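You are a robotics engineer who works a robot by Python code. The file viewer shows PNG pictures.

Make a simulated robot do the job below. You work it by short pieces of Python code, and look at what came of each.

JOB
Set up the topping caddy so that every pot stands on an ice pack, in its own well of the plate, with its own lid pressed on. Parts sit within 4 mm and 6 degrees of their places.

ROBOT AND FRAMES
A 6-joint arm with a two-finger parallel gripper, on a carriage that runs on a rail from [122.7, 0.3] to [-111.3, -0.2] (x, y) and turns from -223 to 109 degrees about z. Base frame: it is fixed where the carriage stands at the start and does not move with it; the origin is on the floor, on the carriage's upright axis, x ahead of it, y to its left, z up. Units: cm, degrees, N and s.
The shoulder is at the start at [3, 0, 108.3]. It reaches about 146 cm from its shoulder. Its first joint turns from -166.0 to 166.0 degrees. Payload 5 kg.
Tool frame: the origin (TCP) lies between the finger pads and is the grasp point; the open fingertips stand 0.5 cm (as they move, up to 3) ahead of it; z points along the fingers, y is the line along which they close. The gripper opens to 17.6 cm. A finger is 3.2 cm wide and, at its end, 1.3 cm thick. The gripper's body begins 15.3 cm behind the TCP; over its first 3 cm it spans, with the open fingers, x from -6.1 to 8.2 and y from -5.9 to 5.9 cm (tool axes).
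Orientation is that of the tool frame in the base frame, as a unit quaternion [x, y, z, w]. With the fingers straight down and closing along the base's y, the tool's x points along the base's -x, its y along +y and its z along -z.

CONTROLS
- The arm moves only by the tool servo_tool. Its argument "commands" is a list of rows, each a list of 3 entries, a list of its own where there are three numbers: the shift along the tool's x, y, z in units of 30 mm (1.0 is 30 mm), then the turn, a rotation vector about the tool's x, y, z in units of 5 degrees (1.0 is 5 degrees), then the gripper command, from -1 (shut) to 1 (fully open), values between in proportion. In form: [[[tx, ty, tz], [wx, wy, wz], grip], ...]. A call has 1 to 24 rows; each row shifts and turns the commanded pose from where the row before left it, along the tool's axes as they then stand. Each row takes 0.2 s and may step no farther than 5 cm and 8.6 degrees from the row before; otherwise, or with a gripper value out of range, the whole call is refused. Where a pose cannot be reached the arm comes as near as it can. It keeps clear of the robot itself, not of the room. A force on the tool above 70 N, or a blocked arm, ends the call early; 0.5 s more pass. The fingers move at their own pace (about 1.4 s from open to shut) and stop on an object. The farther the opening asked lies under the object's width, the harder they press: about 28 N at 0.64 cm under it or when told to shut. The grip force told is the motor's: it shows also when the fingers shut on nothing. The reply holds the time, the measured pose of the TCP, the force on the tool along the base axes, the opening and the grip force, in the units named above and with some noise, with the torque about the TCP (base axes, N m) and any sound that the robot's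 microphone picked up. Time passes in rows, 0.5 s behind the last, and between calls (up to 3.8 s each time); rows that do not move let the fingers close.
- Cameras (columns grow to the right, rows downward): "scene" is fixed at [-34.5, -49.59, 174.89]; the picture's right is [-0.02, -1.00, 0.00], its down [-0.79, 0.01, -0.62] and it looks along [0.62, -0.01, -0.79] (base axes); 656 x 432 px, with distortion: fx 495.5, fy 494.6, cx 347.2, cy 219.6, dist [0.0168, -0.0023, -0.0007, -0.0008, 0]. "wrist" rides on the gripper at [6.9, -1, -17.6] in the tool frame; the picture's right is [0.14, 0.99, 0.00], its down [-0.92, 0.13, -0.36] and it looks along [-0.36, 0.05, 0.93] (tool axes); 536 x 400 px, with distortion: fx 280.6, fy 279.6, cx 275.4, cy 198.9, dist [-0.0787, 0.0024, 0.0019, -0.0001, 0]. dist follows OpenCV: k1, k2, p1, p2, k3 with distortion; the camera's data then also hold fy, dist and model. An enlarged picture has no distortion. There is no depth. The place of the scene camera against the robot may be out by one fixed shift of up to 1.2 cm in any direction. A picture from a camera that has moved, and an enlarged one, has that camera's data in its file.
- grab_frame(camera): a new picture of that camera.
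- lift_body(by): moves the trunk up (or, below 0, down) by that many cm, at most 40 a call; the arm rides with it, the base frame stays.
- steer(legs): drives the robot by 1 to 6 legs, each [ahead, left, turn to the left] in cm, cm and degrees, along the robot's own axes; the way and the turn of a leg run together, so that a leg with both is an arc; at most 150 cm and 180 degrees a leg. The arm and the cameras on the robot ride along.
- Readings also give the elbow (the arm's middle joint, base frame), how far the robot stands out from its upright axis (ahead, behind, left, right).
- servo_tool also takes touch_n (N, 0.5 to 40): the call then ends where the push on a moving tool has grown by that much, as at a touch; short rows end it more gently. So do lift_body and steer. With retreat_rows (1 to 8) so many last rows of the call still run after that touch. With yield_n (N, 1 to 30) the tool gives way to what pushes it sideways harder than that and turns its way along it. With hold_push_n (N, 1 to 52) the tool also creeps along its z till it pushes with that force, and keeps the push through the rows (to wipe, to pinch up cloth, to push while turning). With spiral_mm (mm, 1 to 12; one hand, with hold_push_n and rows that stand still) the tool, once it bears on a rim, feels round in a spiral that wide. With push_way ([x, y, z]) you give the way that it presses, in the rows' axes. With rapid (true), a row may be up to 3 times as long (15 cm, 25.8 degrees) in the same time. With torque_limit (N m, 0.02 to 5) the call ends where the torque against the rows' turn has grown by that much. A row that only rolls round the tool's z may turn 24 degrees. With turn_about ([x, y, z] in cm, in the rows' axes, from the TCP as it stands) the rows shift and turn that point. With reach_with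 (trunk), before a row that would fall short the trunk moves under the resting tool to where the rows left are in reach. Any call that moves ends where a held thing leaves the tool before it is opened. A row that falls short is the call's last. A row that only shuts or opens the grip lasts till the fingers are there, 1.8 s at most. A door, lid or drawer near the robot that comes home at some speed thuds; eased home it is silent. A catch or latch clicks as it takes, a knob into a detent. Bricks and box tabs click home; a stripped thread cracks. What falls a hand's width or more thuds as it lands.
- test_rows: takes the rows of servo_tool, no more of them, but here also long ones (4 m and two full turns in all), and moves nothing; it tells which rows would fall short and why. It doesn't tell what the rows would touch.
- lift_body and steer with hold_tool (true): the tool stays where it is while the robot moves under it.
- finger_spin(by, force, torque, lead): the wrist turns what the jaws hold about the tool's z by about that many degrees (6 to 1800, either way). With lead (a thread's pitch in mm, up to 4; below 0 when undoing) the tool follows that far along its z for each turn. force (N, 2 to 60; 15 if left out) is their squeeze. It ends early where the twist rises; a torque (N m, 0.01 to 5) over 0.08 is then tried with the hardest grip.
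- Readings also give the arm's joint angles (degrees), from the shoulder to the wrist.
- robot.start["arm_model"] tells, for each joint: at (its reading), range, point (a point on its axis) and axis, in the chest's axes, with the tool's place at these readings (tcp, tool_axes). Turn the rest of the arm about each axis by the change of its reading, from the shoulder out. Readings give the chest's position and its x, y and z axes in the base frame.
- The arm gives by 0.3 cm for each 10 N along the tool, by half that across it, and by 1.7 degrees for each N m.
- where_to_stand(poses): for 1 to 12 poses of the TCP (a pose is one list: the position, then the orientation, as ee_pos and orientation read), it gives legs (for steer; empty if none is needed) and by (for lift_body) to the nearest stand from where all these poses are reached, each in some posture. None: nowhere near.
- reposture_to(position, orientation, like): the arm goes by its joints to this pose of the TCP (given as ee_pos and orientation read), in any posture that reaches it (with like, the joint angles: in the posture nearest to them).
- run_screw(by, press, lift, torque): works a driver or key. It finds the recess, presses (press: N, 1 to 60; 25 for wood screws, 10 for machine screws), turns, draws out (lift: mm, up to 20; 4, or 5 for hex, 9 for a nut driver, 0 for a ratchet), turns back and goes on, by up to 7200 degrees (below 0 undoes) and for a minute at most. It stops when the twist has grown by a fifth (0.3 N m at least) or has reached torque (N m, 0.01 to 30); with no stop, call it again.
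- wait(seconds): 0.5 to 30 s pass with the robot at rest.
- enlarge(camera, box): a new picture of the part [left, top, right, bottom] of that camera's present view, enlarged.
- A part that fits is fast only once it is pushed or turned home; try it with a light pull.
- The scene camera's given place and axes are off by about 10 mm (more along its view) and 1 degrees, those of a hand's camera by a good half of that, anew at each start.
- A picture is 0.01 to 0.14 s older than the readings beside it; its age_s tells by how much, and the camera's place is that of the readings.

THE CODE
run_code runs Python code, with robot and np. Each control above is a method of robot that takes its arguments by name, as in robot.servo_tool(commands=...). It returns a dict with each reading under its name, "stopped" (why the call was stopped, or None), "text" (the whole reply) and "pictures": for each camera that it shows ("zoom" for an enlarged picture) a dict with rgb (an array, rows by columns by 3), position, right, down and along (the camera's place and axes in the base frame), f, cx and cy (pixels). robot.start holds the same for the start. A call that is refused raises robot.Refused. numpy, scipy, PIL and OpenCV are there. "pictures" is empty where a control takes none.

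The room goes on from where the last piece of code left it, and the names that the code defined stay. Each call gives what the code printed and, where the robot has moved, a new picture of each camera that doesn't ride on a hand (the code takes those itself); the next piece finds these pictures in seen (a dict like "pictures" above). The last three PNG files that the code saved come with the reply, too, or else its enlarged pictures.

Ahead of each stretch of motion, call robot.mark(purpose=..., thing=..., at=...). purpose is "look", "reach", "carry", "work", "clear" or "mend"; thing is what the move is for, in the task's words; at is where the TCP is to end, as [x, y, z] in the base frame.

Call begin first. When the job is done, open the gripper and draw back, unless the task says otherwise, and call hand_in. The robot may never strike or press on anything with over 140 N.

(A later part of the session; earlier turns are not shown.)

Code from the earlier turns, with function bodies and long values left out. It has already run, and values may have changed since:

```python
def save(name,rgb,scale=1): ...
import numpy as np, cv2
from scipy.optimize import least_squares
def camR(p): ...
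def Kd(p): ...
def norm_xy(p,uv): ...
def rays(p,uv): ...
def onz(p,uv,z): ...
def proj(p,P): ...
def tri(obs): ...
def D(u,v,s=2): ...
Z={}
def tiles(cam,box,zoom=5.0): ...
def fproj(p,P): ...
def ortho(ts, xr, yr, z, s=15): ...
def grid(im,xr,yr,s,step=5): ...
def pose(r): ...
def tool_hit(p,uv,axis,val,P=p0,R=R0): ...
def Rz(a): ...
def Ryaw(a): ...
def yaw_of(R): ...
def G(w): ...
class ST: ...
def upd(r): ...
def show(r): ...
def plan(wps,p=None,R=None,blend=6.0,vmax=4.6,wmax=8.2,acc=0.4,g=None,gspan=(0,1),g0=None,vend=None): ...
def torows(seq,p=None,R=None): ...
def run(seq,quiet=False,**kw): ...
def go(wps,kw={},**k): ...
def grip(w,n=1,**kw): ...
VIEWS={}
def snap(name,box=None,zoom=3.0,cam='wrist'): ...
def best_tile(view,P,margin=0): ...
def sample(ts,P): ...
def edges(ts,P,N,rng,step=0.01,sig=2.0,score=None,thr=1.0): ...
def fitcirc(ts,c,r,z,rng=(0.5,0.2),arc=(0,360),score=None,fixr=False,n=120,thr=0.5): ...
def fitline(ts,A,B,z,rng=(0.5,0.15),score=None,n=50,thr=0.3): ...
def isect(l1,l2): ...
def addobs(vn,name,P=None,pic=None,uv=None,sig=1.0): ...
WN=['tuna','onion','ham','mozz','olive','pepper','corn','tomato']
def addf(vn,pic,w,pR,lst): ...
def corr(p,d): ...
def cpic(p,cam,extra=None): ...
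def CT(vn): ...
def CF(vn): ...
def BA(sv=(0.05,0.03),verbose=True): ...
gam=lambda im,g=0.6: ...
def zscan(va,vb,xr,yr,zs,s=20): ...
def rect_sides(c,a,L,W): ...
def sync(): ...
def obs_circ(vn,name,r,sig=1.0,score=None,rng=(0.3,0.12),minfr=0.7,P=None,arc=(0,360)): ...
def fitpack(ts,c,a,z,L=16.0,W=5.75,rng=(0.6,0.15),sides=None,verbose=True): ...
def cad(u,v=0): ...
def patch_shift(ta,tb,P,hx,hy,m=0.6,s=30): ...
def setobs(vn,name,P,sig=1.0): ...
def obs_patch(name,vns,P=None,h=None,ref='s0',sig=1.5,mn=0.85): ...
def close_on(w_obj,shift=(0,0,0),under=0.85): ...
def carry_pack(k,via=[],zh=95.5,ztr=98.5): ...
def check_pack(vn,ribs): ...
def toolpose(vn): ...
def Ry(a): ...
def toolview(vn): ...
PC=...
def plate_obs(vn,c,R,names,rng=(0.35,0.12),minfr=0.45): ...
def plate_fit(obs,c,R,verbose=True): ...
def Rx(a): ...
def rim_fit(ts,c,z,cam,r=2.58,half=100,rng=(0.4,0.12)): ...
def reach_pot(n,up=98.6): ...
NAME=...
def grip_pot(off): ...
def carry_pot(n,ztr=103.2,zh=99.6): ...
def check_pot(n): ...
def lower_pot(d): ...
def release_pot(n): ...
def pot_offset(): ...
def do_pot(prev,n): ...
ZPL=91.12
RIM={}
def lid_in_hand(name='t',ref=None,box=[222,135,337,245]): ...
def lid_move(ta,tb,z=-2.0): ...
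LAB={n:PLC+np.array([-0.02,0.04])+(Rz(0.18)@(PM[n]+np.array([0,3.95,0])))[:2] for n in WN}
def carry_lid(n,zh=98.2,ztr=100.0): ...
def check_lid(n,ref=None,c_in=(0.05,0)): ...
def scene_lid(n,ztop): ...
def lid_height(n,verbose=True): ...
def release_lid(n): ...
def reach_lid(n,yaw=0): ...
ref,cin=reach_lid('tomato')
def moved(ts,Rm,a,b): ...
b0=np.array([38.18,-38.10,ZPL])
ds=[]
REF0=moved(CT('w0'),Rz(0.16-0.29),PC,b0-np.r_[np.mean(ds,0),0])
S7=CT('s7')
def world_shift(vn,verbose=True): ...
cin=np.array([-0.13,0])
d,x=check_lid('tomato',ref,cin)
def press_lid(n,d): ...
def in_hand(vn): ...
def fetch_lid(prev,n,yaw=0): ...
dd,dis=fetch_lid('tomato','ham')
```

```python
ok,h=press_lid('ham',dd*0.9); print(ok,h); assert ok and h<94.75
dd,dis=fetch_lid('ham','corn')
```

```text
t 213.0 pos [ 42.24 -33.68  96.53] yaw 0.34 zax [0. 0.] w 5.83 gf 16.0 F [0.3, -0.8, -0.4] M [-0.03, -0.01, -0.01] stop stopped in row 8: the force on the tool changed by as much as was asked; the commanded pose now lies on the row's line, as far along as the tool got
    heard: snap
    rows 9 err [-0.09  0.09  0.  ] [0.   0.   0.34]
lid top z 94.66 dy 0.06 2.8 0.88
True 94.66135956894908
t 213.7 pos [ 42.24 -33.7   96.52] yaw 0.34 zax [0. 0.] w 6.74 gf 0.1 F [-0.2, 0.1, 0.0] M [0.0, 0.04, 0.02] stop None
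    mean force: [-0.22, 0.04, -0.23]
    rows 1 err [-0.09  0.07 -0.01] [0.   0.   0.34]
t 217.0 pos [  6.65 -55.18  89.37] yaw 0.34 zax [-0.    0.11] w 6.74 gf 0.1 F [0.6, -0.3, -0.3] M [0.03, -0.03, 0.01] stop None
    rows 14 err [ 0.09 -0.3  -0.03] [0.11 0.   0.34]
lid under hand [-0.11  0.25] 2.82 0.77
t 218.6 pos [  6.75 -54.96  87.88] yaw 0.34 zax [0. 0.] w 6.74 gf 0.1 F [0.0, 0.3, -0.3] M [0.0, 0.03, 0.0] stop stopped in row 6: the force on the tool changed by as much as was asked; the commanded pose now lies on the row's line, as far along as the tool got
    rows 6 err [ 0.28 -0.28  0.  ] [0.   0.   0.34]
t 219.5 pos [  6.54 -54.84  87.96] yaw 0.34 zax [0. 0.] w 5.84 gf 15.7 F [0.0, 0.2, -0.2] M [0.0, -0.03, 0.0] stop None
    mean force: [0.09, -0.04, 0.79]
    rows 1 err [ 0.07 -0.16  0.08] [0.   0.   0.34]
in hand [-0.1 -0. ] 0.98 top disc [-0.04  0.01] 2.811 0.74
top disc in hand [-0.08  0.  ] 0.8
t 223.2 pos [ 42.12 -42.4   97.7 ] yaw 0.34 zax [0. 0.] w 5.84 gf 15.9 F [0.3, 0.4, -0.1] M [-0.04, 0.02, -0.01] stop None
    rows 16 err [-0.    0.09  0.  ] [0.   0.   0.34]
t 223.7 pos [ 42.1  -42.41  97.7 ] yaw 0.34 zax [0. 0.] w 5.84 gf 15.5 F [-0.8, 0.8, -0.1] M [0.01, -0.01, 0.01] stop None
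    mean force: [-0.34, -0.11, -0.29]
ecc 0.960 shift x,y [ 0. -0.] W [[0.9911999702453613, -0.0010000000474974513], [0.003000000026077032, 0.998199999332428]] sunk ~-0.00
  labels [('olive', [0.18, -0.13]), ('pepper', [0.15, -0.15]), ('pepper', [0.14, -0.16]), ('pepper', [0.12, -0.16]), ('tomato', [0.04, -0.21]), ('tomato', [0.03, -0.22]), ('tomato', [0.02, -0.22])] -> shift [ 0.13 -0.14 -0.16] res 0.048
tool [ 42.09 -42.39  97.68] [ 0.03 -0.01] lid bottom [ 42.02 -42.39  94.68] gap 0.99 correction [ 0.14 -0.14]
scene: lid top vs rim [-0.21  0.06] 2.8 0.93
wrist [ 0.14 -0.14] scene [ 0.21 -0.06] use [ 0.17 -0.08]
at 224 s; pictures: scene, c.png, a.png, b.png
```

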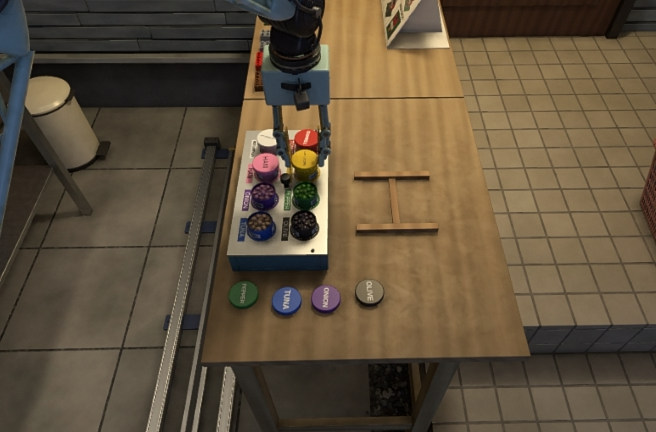

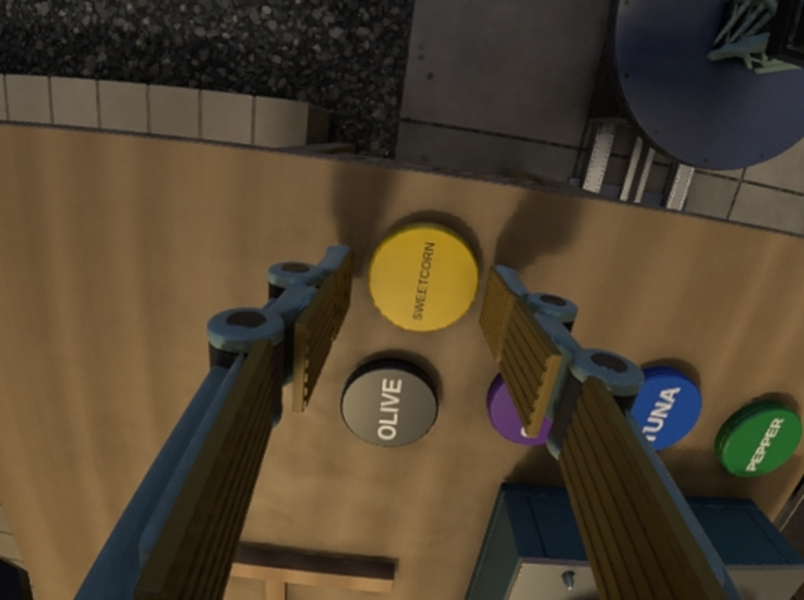

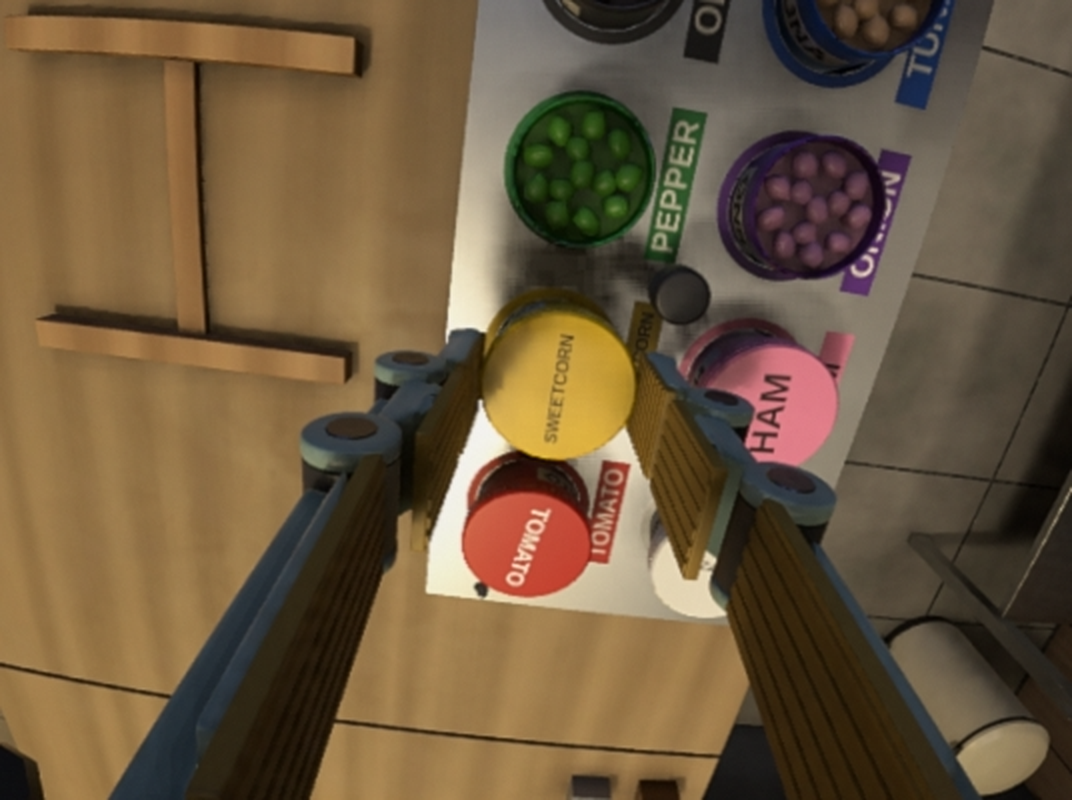

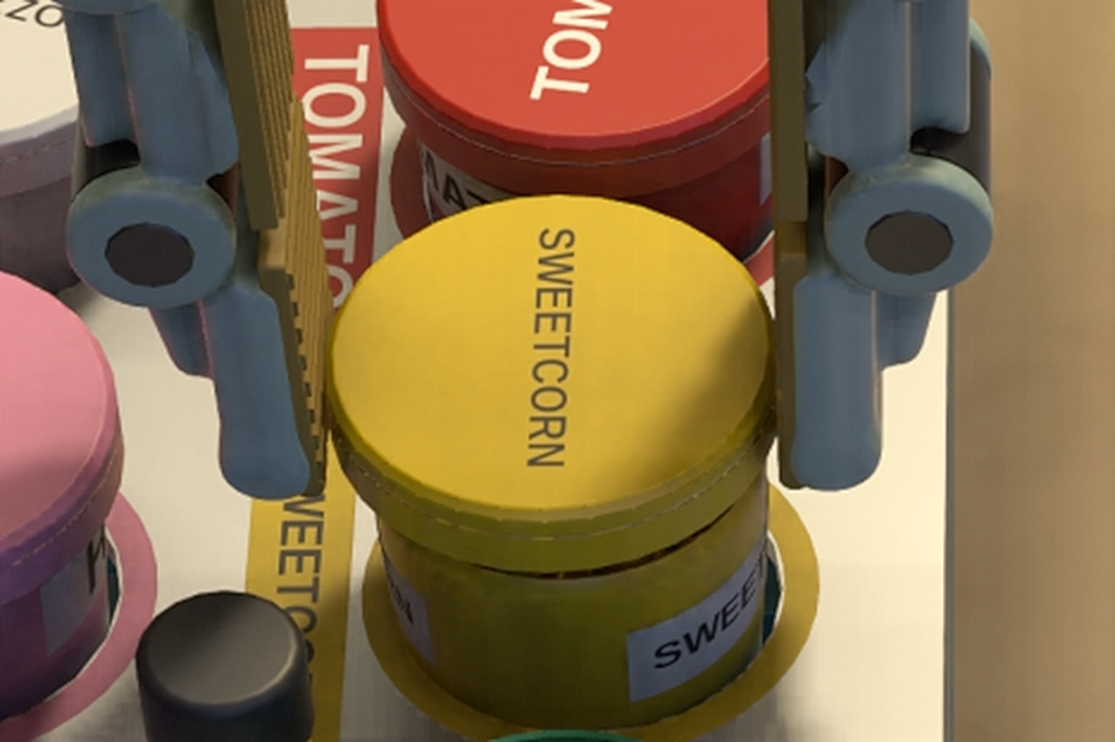

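```python
ok,h=press_lid('corn',dd*0.9); print(ok,h); assert ok and h<94.8
dd,dis=fetch_lid('corn','pepper')
```

```text
t 226.0 pos [ 42.34 -42.65  96.33] yaw 0.34 zax [0. 0.] w 5.84 gf 15.3 F [0.4, 0.6, 0.3] M [-0.03, 0.0, 0.01] stop stopped in row 9: the force on the tool changed by as much as was asked; the commanded pose now lies on the row's line, as far along as the tool got
    heard: snap
    rows 9 err [ 0.06 -0.08  0.  ] [0.   0.   0.34]
lid top z 94.68 dy -0.05 2.8 0.92
True 94.68192455587634
t 226.7 pos [ 42.38 -42.46  96.39] yaw 0.34 zax [0. 0.] w 6.8 gf 0.3 F [-0.3, -0.2, 0.3] M [0.01, 0.04, -0.01] stop None
    mean force: [0.28, 0.08, -0.38]
    rows 1 err [0.1  0.11 0.06] [0.   0.   0.34]
t 229.6 pos [ 14.44 -30.67  89.31] yaw 0.34 zax [0. 0.] w 6.77 gf 0.1 F [-0.7, -0.2, 0.4] M [0.02, -0.05, -0.01] stop None
    rows 12 err [-0.1  -0.14 -0.09] [0.   0.   0.34]
lid under hand [0.19 0.14] 2.783 0.97
t 231.4 pos [ 14.71 -30.61  87.87] yaw 0.34 zax [0. 0.] w 6.77 gf 0.0 F [-0.1, -0.2, 0.6] M [-0.02, 0.02, 0.03] stop stopped in row 6: the force on the tool changed by as much as was asked; the commanded pose now lies on the row's line, as far along as the tool got
    rows 6 err [ 0.02 -0.2   0.  ] [0.   0.   0.34]
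t 232.2 pos [ 14.71 -30.61  87.9 ] yaw 0.34 zax [0. 0.] w 5.84 gf 15.7 F [-0.3, 0.2, 2.5] M [0.01, -0.03, -0.01] stop None
    mean force: [-0.16, 0.24, 1.48]
    rows 1 err [ 0.02 -0.2   0.03] [0.   0.   0.34]
in hand [-0.28  0.  ] 0.7 top disc [-0.24 -0.04] 2.838 0.59
top disc in hand [-0.13  0.02] 0.72
t 235.0 pos [ 34.48 -42.7   97.86] yaw 0.34 zax [0. 0.] w 5.84 gf 16.0 F [-0.4, 1.0, 0.3] M [-0.02, -0.01, 0.02] stop None
    rows 12 err [-0.02 -0.05  0.16] [0.   0.   0.34]
t 235.5 pos [ 34.52 -42.75  97.98] yaw 0.34 zax [0. 0.] w 5.84 gf 16.0 F [-0.4, 0.0, -0.4] M [-0.01, -0.03, -0.01] stop None
    mean force: [0.09, 0.25, 0.31]
ecc 0.992 shift x,y [-0. -0.] W [[0.9987000226974487, -0.0006000000284984708], [0.0038999998942017555, 0.9983000159263611]] sunk ~0.00
  labels [('olive', [0.13, -0.11]), ('olive', [0.12, -0.12]), ('olive', [0.11, -0.12]), ('pepper', [0.05, -0.13]), ('tomato', [-0.09, -0.17]), ('tomato', [-0.11, -0.17])] -> shift [ 0.11 -0.08 -0.23] res 0.040
tool [ 34.51 -42.67  97.67] [ 0.01 -0.03] lid bottom [ 34.39 -42.68  94.67] gap 1.05 correction [0.12 0.05]
scene: lid top vs rim [-0.2 -0.1] 2.782 0.88
wrist [0.12 0.05] scene [0.2 0.1] use [0.16 0.09]
at 235 s; pictures: scene, c.png, a.png, b.png
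```

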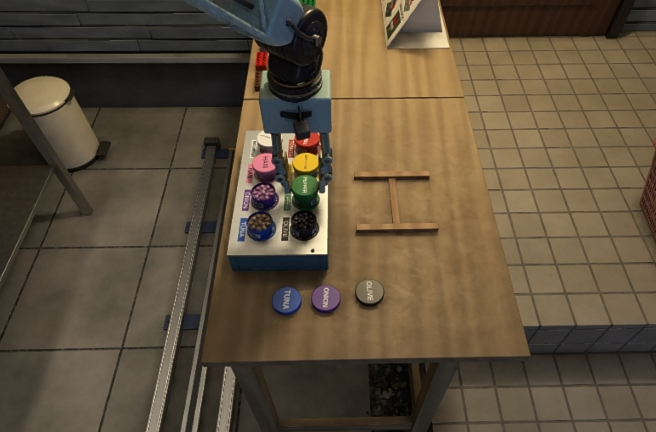

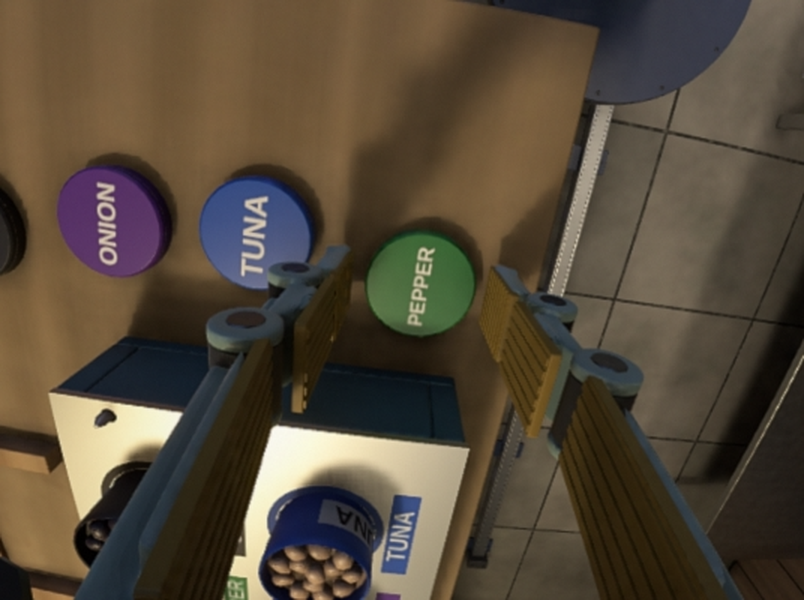

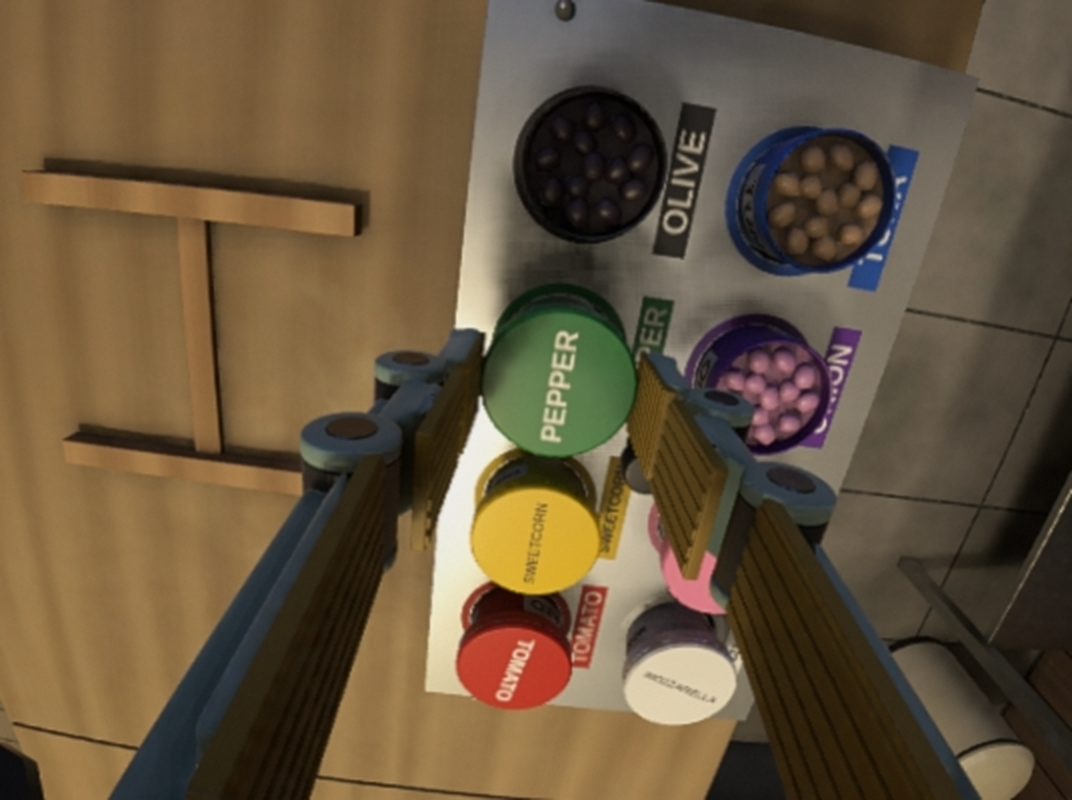

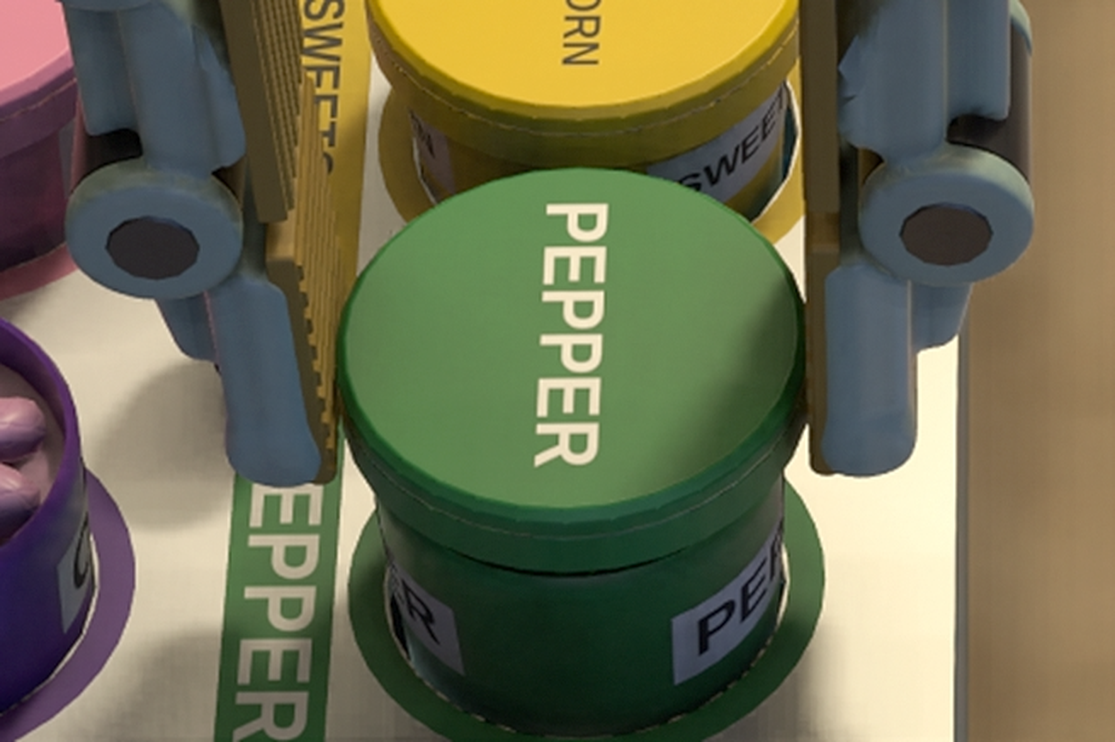

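```python
ok,h=press_lid('pepper',dd*0.8); print(ok,h); assert ok and h<94.8
dd,dis=fetch_lid('pepper','onion',-45)
```

```text
t 237.8 pos [ 34.7  -42.65  96.43] yaw 0.34 zax [0. 0.] w 5.84 gf 16.0 F [-0.2, -0.2, -0.6] M [0.01, -0.01, -0.01] stop stopped in row 9: the force on the tool changed by as much as was asked; the commanded pose now lies on the row's line, as far along as the tool got
    heard: snap
    rows 9 err [ 0.08 -0.07  0.  ] [0.   0.   0.34]
lid top z 94.51 dy -0.05 2.79 0.87
True 94.50509687878275
t 238.3 pos [ 34.71 -42.66  96.42] yaw 0.34 zax [0. 0.] w 6.78 gf 0.0 F [0.7, -0.4, 0.6] M [0.01, 0.03, -0.01] stop None
    mean force: [0.11, 0.0, -0.26]
    rows 1 err [ 0.09 -0.08 -0.01] [0.   0.   0.34]
t 241.1 pos [ 13.48 -47.04  89.43] yaw -44.41 zax [-0.19 -0.17] w 6.78 gf 0.1 F [1.0, 0.0, -0.3] M [0.01, 0.02, 0.03] stop None
    rows 11 err [ 0.09 -0.13  0.03] [-0.17  0.19  0.59]
lid under hand [-0.22 -0.01] 2.758 1.0
t 242.9 pos [ 13.22 -47.02  87.93] yaw -44.31 zax [-0.19 -0.17] w 6.78 gf 0.1 F [-0.2, -0.2, 1.9] M [-0.02, 0.0, 0.0] stop stopped in row 6: the force on the tool changed by as much as was asked; the commanded pose now lies on the row's line, as far along as the tool got
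    rows 6 err [-0.04 -0.23  0.  ] [-0.17  0.19  0.69]
t 243.8 pos [ 13.22 -47.02  87.97] yaw -44.92 zax [-0.04 -0.11] w 5.75 gf 10.6 F [0.6, -0.3, 0.4] M [0.0, 0.03, -0.01] stop None
    mean force: [-0.1, 0.2, 0.84]
    rows 1 err [-0.04 -0.23  0.04] [-0.11  0.04  0.08]
in hand [-0.06  0.  ] 0.78 top disc [-0.03  0.01] 2.84 0.68
top disc in hand [0.03 0.02] 0.65
t 247.0 pos [ 34.41 -33.85  97.65] yaw 0.00 zax [-0.11  0.  ] w 5.75 gf 10.6 F [0.6, 0.8, -0.3] M [-0.01, 0.01, -0.01] stop None
    rows 13 err [ 0.1   0.02 -0.05] [-0.    0.11 -0.  ]
t 247.5 pos [ 34.41 -33.85  97.67] yaw 0.00 zax [-0.11  0.11] w 5.75 gf 10.2 F [-0.4, 0.5, -0.2] M [0.03, 0.01, -0.01] stop None
    mean force: [-0.03, -0.07, -0.09]
ecc 0.980 shift x,y [-0. -0.] W [[1.001099944114685, -0.0013000000035390258], [-0.00139999995008111, 0.9994000196456909]] sunk ~0.00
  labels [('tuna', [0.12, -0.06]), ('tuna', [0.11, -0.07]), ('tuna', [0.11, -0.08]), ('ham', [0.05, -0.11]), ('ham', [0.05, -0.11]), ('mozz', [0.04, -0.13]), ('mozz', [0.04, -0.13]), ('olive', [0.09, -0.04]), ('olive', [0.09, -0.04]), ('olive', [0.09, -0.05]), ('pepper', [0.06, -0.06]), ('tomato', [0.02, -0.11]), ('tomato', [0.02, -0.12]), ('tomato', [0.02, -0.12])] -> shift [ 0.1  -0.08 -0.08] res 0.049
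tool [ 34.29 -33.89  97.6 ] [-0.11 -0.06] lid bottom [ 34.32 -33.9   94.6 ] gap 0.82 correction [-0.01  0.05]
scene: lid top vs rim [ 0.03 -0.12] 2.783 0.85
wrist [-0.01  0.05] scene [-0.03  0.12] use [-0.02  0.1 ]
at 248 s; pictures: scene, c.png, a.png, b.png
```

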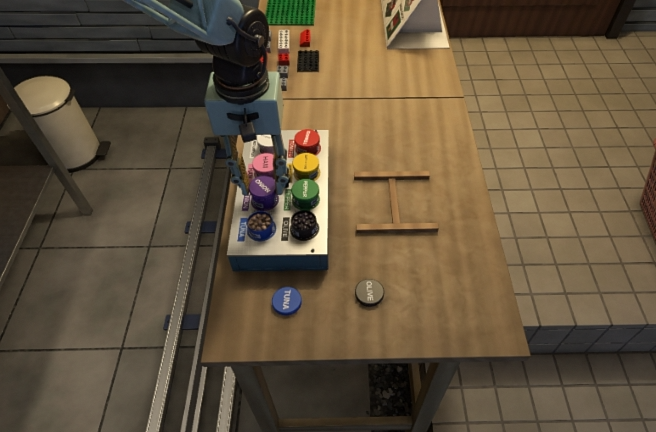

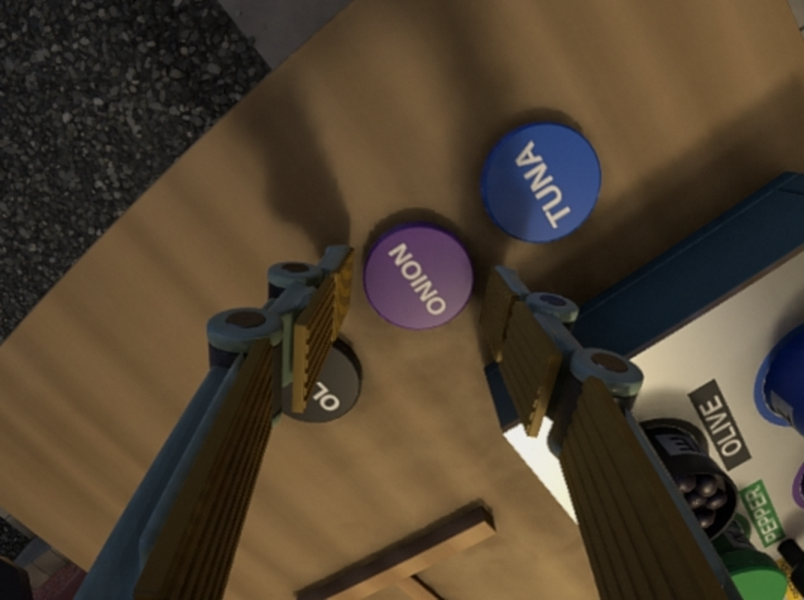

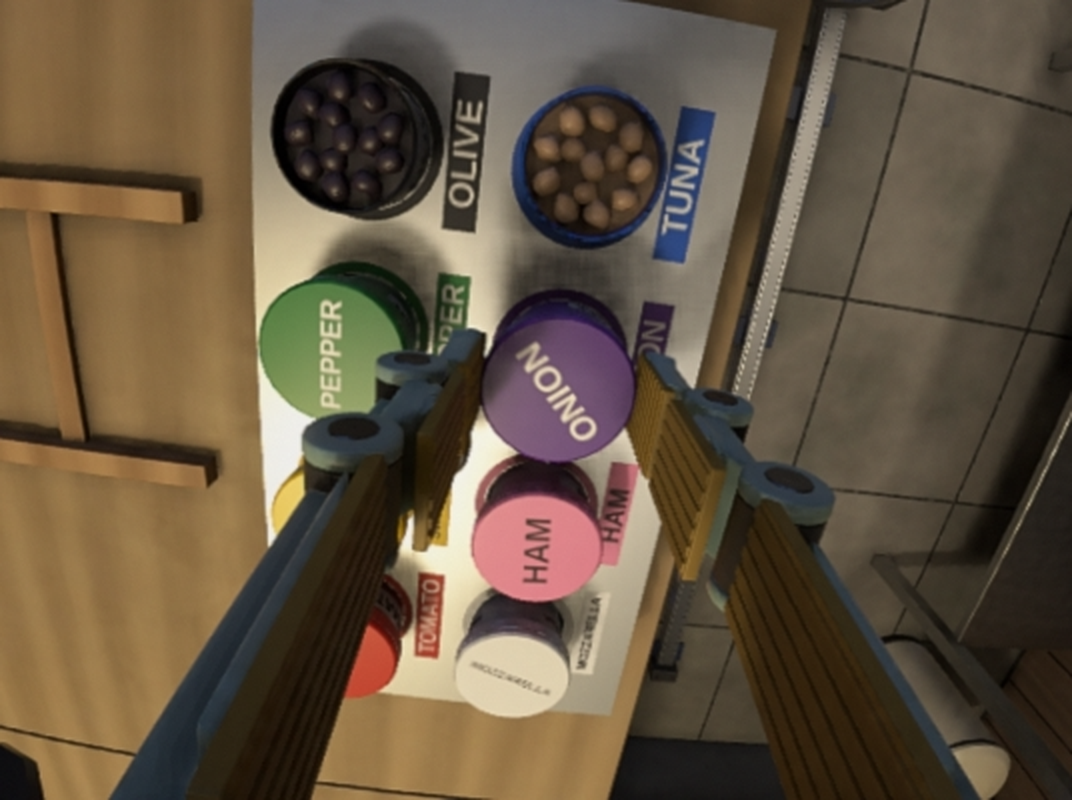

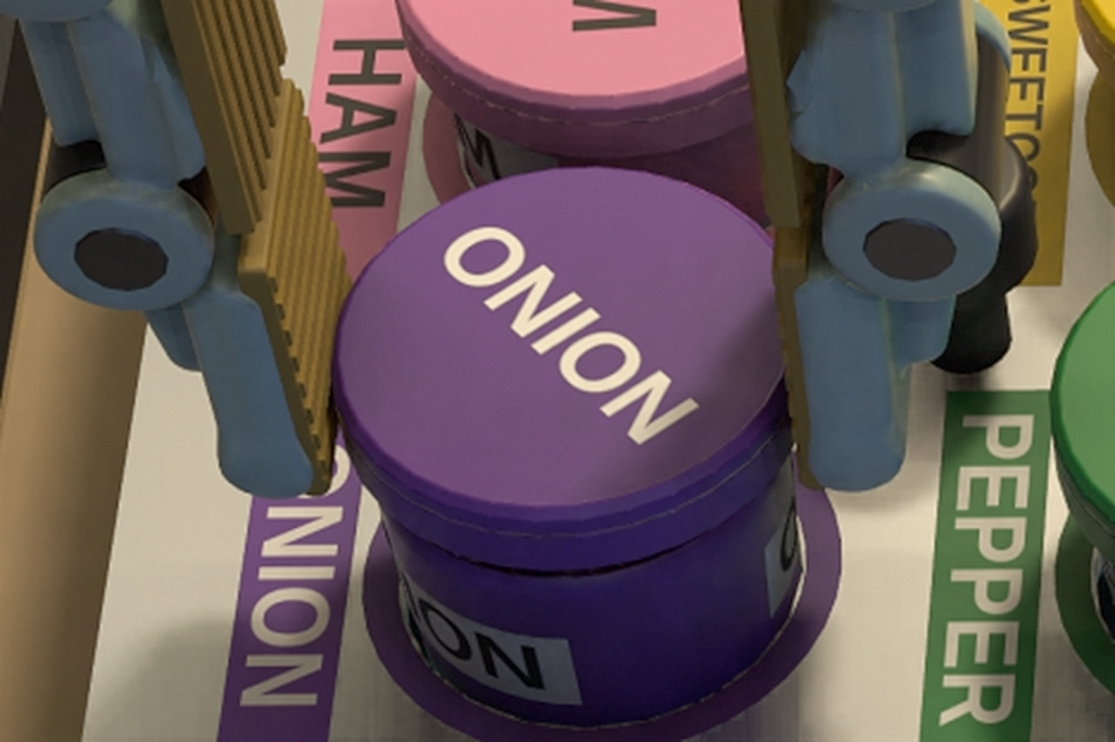

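```python
ok,h=press_lid('onion',dd*0.85); print(ok,h); assert ok and h<94.8
dd,dis=fetch_lid('onion','tuna')
```

```text
t 249.9 pos [ 34.35 -33.94  96.32] yaw -0.23 zax [-0.   -0.11] w 5.77 gf 12.2 F [0.3, 0.3, -0.2] M [-0.01, 0.01, 0.0] stop stopped in row 9: the force on the tool changed by as much as was asked; the commanded pose now lies on the row's line, as far along as the tool got
    heard: snap
    rows 9 err [ 0.05 -0.16  0.  ] [-0.11  0.   -0.23]
lid top z 94.57 dy -0.03 2.79 0.87
True 94.57262062193404
t 250.7 pos [ 34.35 -33.94  96.34] yaw 0.46 zax [ 0.   -0.11] w 6.8 gf 0.1 F [0.9, -0.4, 0.0] M [0.0, 0.01, -0.01] stop None
    mean force: [-0.07, -0.23, -0.17]
    rows 1 err [ 0.05 -0.16  0.02] [-0.11  0.    0.46]
t 253.2 pos [ 13.09 -39.37  89.42] yaw 0.46 zax [-0.11 -0.  ] w 6.8 gf 0.1 F [-0.4, -0.4, 0.8] M [0.02, -0.05, -0.01] stop None
    rows 10 err [ 0.05 -0.17  0.02] [0.   0.11 0.46]
lid under hand [-0.11  0.29] 2.787 0.87
t 255.0 pos [ 12.96 -39.2   87.9 ] yaw 0.46 zax [0. 0.] w 6.8 gf 0.2 F [-0.9, -0.4, 2.4] M [0.05, 0.01, 0.02] stop stopped in row 6: the force on the tool changed by as much as was asked; the commanded pose now lies on the row's line, as far along as the tool got
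    rows 6 err [ 0.01 -0.23  0.  ] [0.   0.   0.46]
t 255.7 pos [ 12.96 -39.21  87.93] yaw 0.46 zax [0. 0.] w 5.87 gf 16.0 F [-0.4, -0.2, 3.4] M [0.02, 0.02, 0.01] stop None
    mean force: [-0.18, 0.12, 1.27]
    rows 1 err [ 0.01 -0.24  0.03] [0.   0.   0.46]
in hand [-0.07  0.03] 0.86 top disc [-0.04  0.03] 2.847 0.75
top disc in hand [0.08 0.02] 0.78
t 258.1 pos [ 26.26 -33.77  97.64] yaw 0.46 zax [ 0.   -0.11] w 5.87 gf 16.2 F [-0.1, 0.9, -0.5] M [-0.02, -0.01, -0.02] stop None
    rows 10 err [-0.23  0.04 -0.06] [-0.11  0.    0.46]
t 258.6 pos [ 26.28 -33.79  97.65] yaw 0.46 zax [0. 0.] w 5.87 gf 15.7 F [0.5, 0.4, 0.4] M [-0.02, 0.01, 0.01] stop None
    mean force: [0.26, -0.25, -0.15]
ecc 0.991 shift x,y [ 0. -0.] W [[1.0002000331878662, -0.000699999975040555], [-0.0006000000284984708, 0.9990000128746033]] sunk ~-0.00
  labels [('onion', [0.23, -0.01]), ('onion', [0.23, -0.02]), ('onion', [0.23, -0.02]), ('ham', [0.22, -0.03]), ('ham', [0.22, -0.04]), ('olive', [0.22, 0.04])] -> shift [ 0.25 -0.01 -0.03] res 0.045
tool [ 26.41 -33.73  97.58] [0.06 0.11] lid bottom [ 26.49 -33.72  94.58] gap 0.76 correction [0.14 0.  ]
scene: lid top vs rim [-0.15 -0.05] 2.789 0.82
wrist [0.14 0.  ] scene [0.15 0.05] use [0.14 0.04]
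at 259 s; pictures: scene, c.png, a.png, b.png
```

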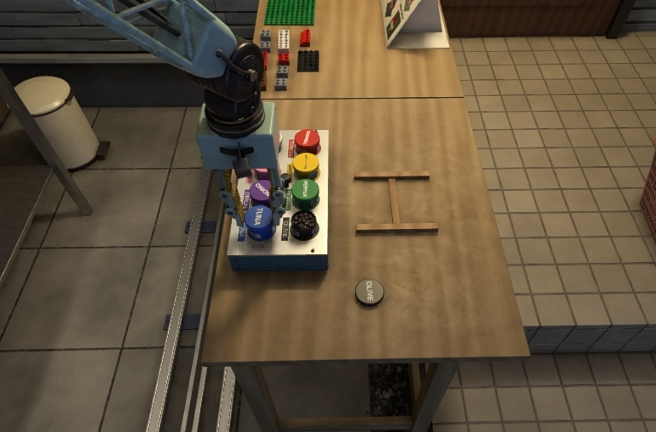

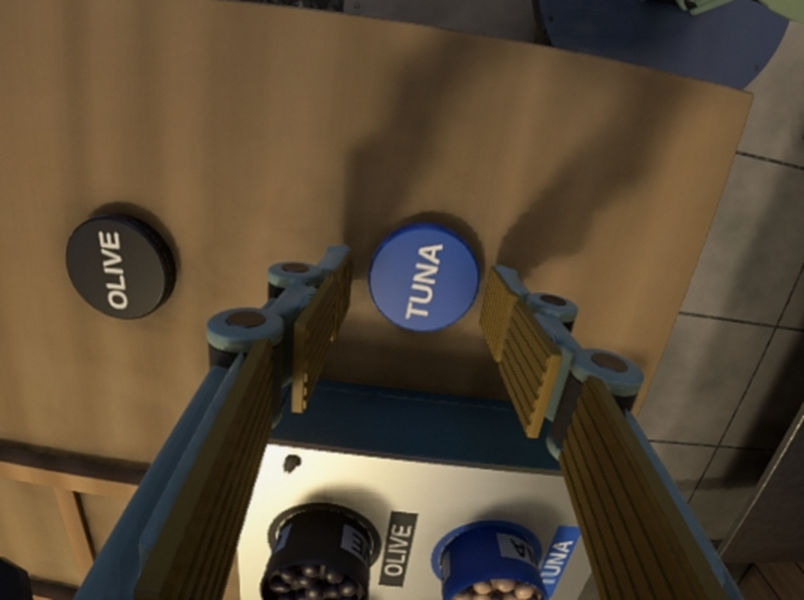

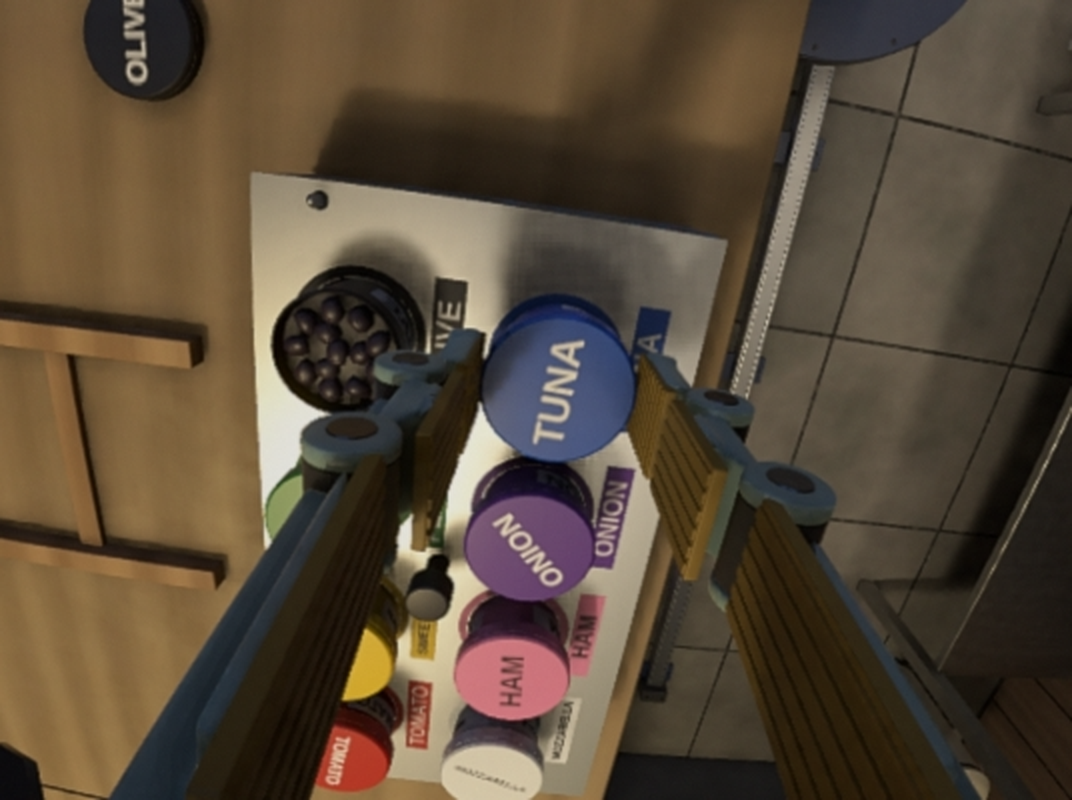

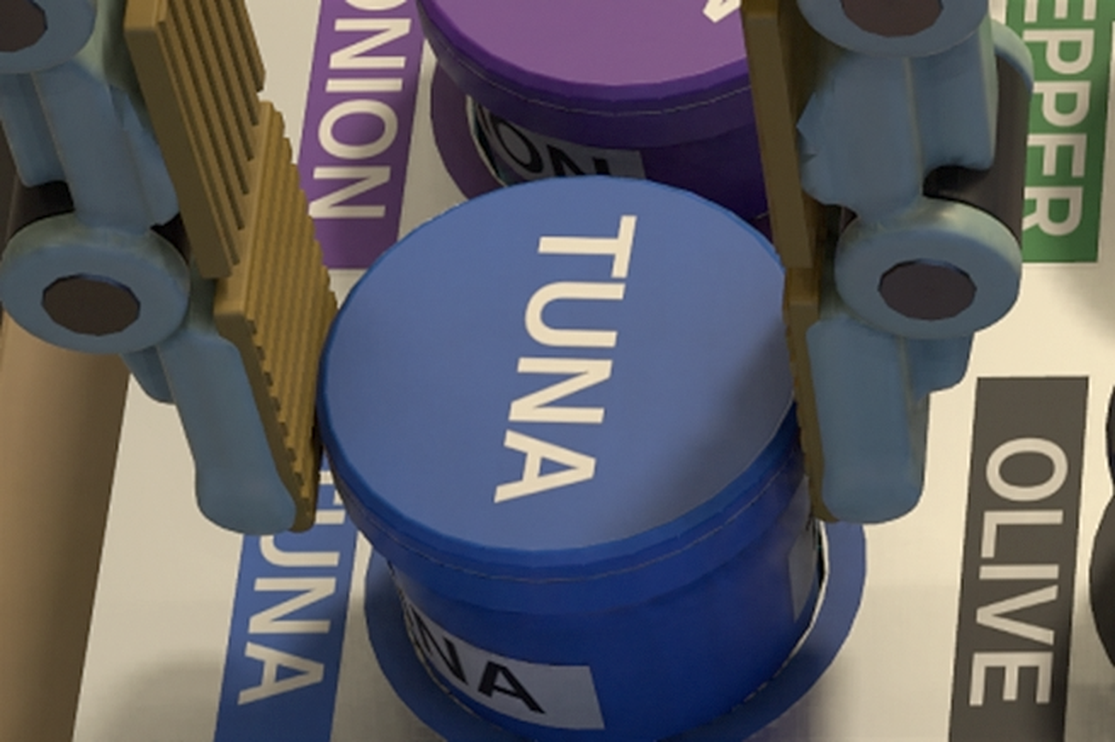

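```python
ok,h=press_lid('tuna',dd*0.85); print(ok,h); assert ok and h<94.8
dd,dis=fetch_lid('tuna','olive')
```

```text
t 260.9 pos [ 26.54 -33.84  96.31] yaw 0.46 zax [-0.11 -0.  ] w 5.87 gf 15.4 F [-0.5, -0.3, -0.2] M [0.03, 0.0, 0.0] stop stopped in row 9: the force on the tool changed by as much as was asked; the commanded pose now lies on the row's line, as far along as the tool got
    heard: snap
    rows 9 err [-0.07 -0.06  0.  ] [0.   0.11 0.46]
lid top z 94.68 dy -0.09 2.79 0.87
True 94.67944134415433
t 261.8 pos [ 26.58 -33.95  96.44] yaw 0.46 zax [0. 0.] w 6.76 gf 0.0 F [-0.1, -0.4, -0.1] M [0.02, 0.0, 0.04] stop None
    mean force: [0.11, -0.43, -0.59]
    rows 1 err [-0.03 -0.17  0.13] [0.   0.   0.46]
t 264.5 pos [ 14.83 -55.9   89.48] yaw 0.57 zax [-0.12  0.11] w 6.76 gf 0.0 F [-0.3, 0.9, -0.3] M [0.0, 0.02, 0.01] stop None
    rows 11 err [ 0.09 -0.25  0.08] [0.11 0.11 0.57]
lid under hand [-0.05  0.32] 2.778 0.84
t 266.4 pos [ 14.78 -55.52  87.89] yaw 0.46 zax [0. 0.] w 6.76 gf 0.0 F [-0.8, 1.3, 0.7] M [-0.03, -0.01, -0.04] stop stopped in row 6: the force on the tool changed by as much as was asked; the commanded pose now lies on the row's line, as far along as the tool got
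    rows 6 err [ 0.08 -0.13  0.  ] [0.   0.   0.46]
t 267.1 pos [ 14.78 -55.52  87.92] yaw 0.57 zax [0. 0.] w 5.83 gf 15.8 F [0.0, -0.3, 3.2] M [-0.01, -0.02, -0.03] stop None
    mean force: [-0.21, 0.36, 1.23]
    rows 1 err [ 0.08 -0.13  0.03] [0.   0.   0.57]
in hand [-0.22  0.03] 0.84 top disc [-0.19  0.02] 2.84 0.6
top disc in hand [-0.07  0.03] 0.7
t 269.7 pos [ 26.82 -42.74  97.65] yaw 0.57 zax [0. 0.] w 5.83 gf 16.1 F [0.3, -0.5, -0.5] M [-0.03, -0.02, 0.03] stop None
    rows 11 err [ 0.14 -0.13 -0.05] [0.   0.   0.57]
t 270.2 pos [ 26.85 -42.77  97.63] yaw 0.46 zax [0. 0.] w 5.83 gf 15.6 F [-0.3, -0.9, -1.2] M [0.0, 0.0, -0.01] stop None
    mean force: [0.2, -0.3, -0.34]
ecc 0.996 shift x,y [ 0. -0.] W [[1.0015000104904175, -0.0008999999845400453], [0.00019999999494757503, 0.9984999895095825]] sunk ~-0.00
  labels [('olive', [-0.01, 0.01]), ('pepper', [-0.03, -0.01]), ('pepper', [-0.03, -0.01]), ('pepper', [-0.04, -0.01])] -> shift [ 0.    0.01 -0.06] res 0.015
tool [ 26.7  -42.62  97.62] [-0.01 -0.06] lid bottom [ 26.62 -42.63  94.62] gap 0.83 correction [-0.04  0.13]
scene: lid top vs rim [-0.03 -0.18] 2.768 0.88
wrist [-0.04  0.13] scene [0.03 0.18] use [-0.    0.17]
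at 270 s; pictures: scene, c.png, a.png, b.png
```

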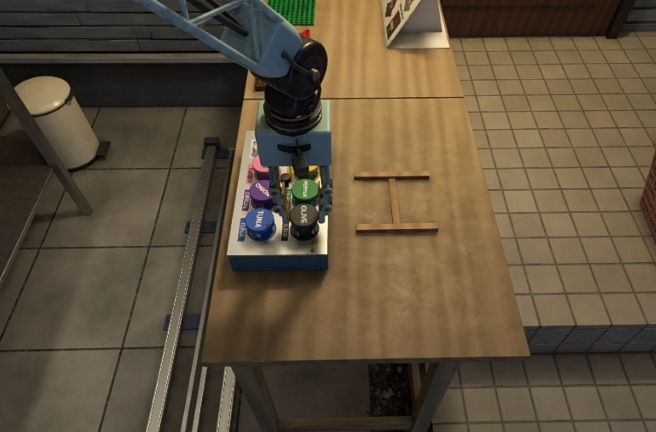

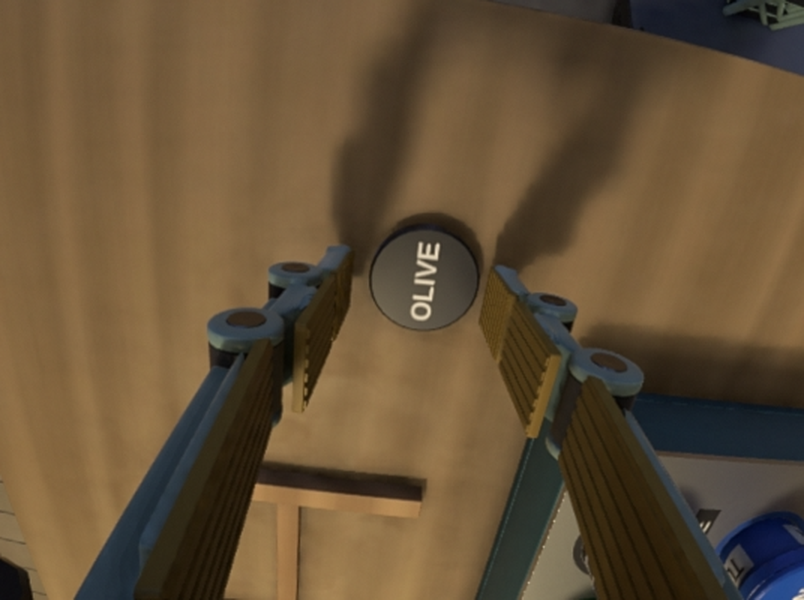

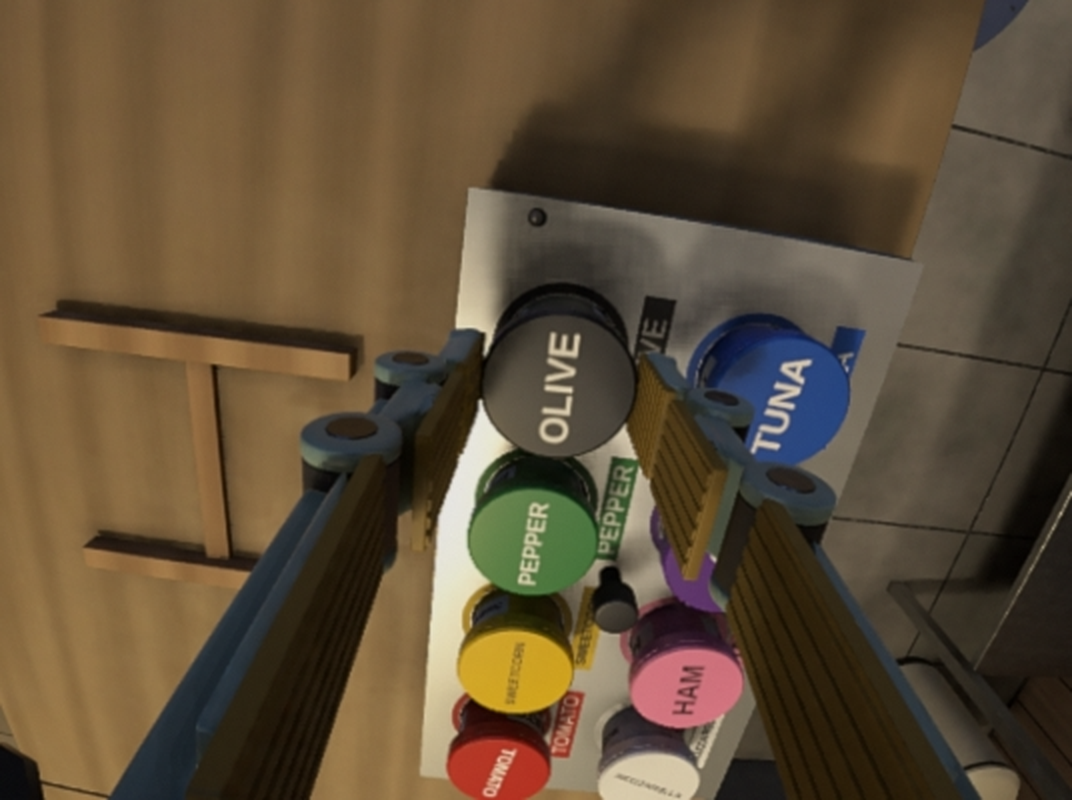

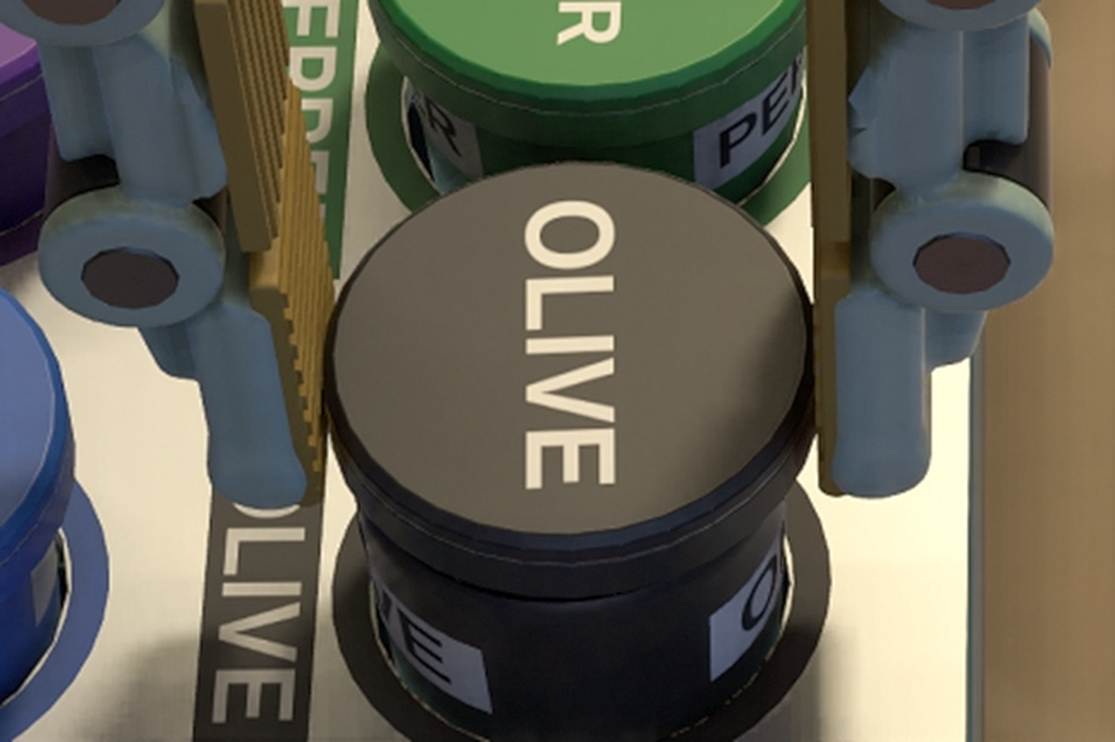

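```python
ok,h=press_lid('olive',dd*0.85); print(ok,h); assert ok and h<94.8
robot.mark(purpose='clear',thing='olive lid',at=[26,-60,112])
grip(6.8); c=ST.cp.copy()
r=go([((*c[:2],103),0),((26,-60,112),0)],blend=[3],g=1.0,gspan=(0.3,1),vend=0.3)
r=upd(robot.wait(seconds=1.0)); show(r)
v=snap('wf',[280,110,500,400],4); v=snap('sf',[222,118,335,275],5,cam='scene')
save('a.png',VIEWS['wf']['full']['rgb'],2)
z=robot.enlarge(camera='scene',box=[215,118,345,280])['pictures']['zoom']; save('b.png',gam(z['rgb'],0.85),2)
xr=(18,60);yr=(-50,-26)
save('c.png',np.hstack([grid(ortho(CT(vn),xr,yr,94.52,24),xr,yr,24) for vn in('sf','wf')]))
```

```text
t 272.5 pos [ 26.67 -42.62  96.42] yaw 0.57 zax [0. 0.] w 5.83 gf 16.0 F [1.0, -0.1, -0.9] M [0.0, 0.0, 0.01] stop stopped in row 9: the force on the tool changed by as much as was asked; the commanded pose now lies on the row's line, as far along as the tool got
    heard: snap
    rows 9 err [-0.01 -0.16  0.  ] [0.   0.   0.57]
lid top z 94.46 dy -0.01 2.78 0.83
True 94.45821422916802
t 273.3 pos [ 26.75 -42.61  96.49] yaw 0.57 zax [0. 0.] w 6.77 gf 0.0 F [0.2, 0.7, 0.4] M [-0.01, -0.01, 0.01] stop None
    mean force: [-0.17, 0.05, 0.07]
    rows 1 err [ 0.07 -0.15  0.07] [0.   0.   0.57]
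t 275.4 pos [ 26.27 -59.98 112.09] yaw 0.23 zax [0.11 0.23] w 17.59 gf 0.0 F [-0.8, -0.3, -0.3] M [-0.05, 0.01, 0.0] stop None
    rows 8 err [0.27 0.02 0.09] [ 0.23 -0.11  0.23]
t 276.4 pos [ 26.27 -59.98 112.09] yaw 0.23 zax [ 0.   -0.11] w 17.59 gf 0.1 F [-0.7, -0.9, 0.3] M [-0.01, -0.01, -0.03] stop None
    mean force: [-0.19, -0.09, -0.01]
at 276 s; pictures: scene, a.png, b.png, c.png
```

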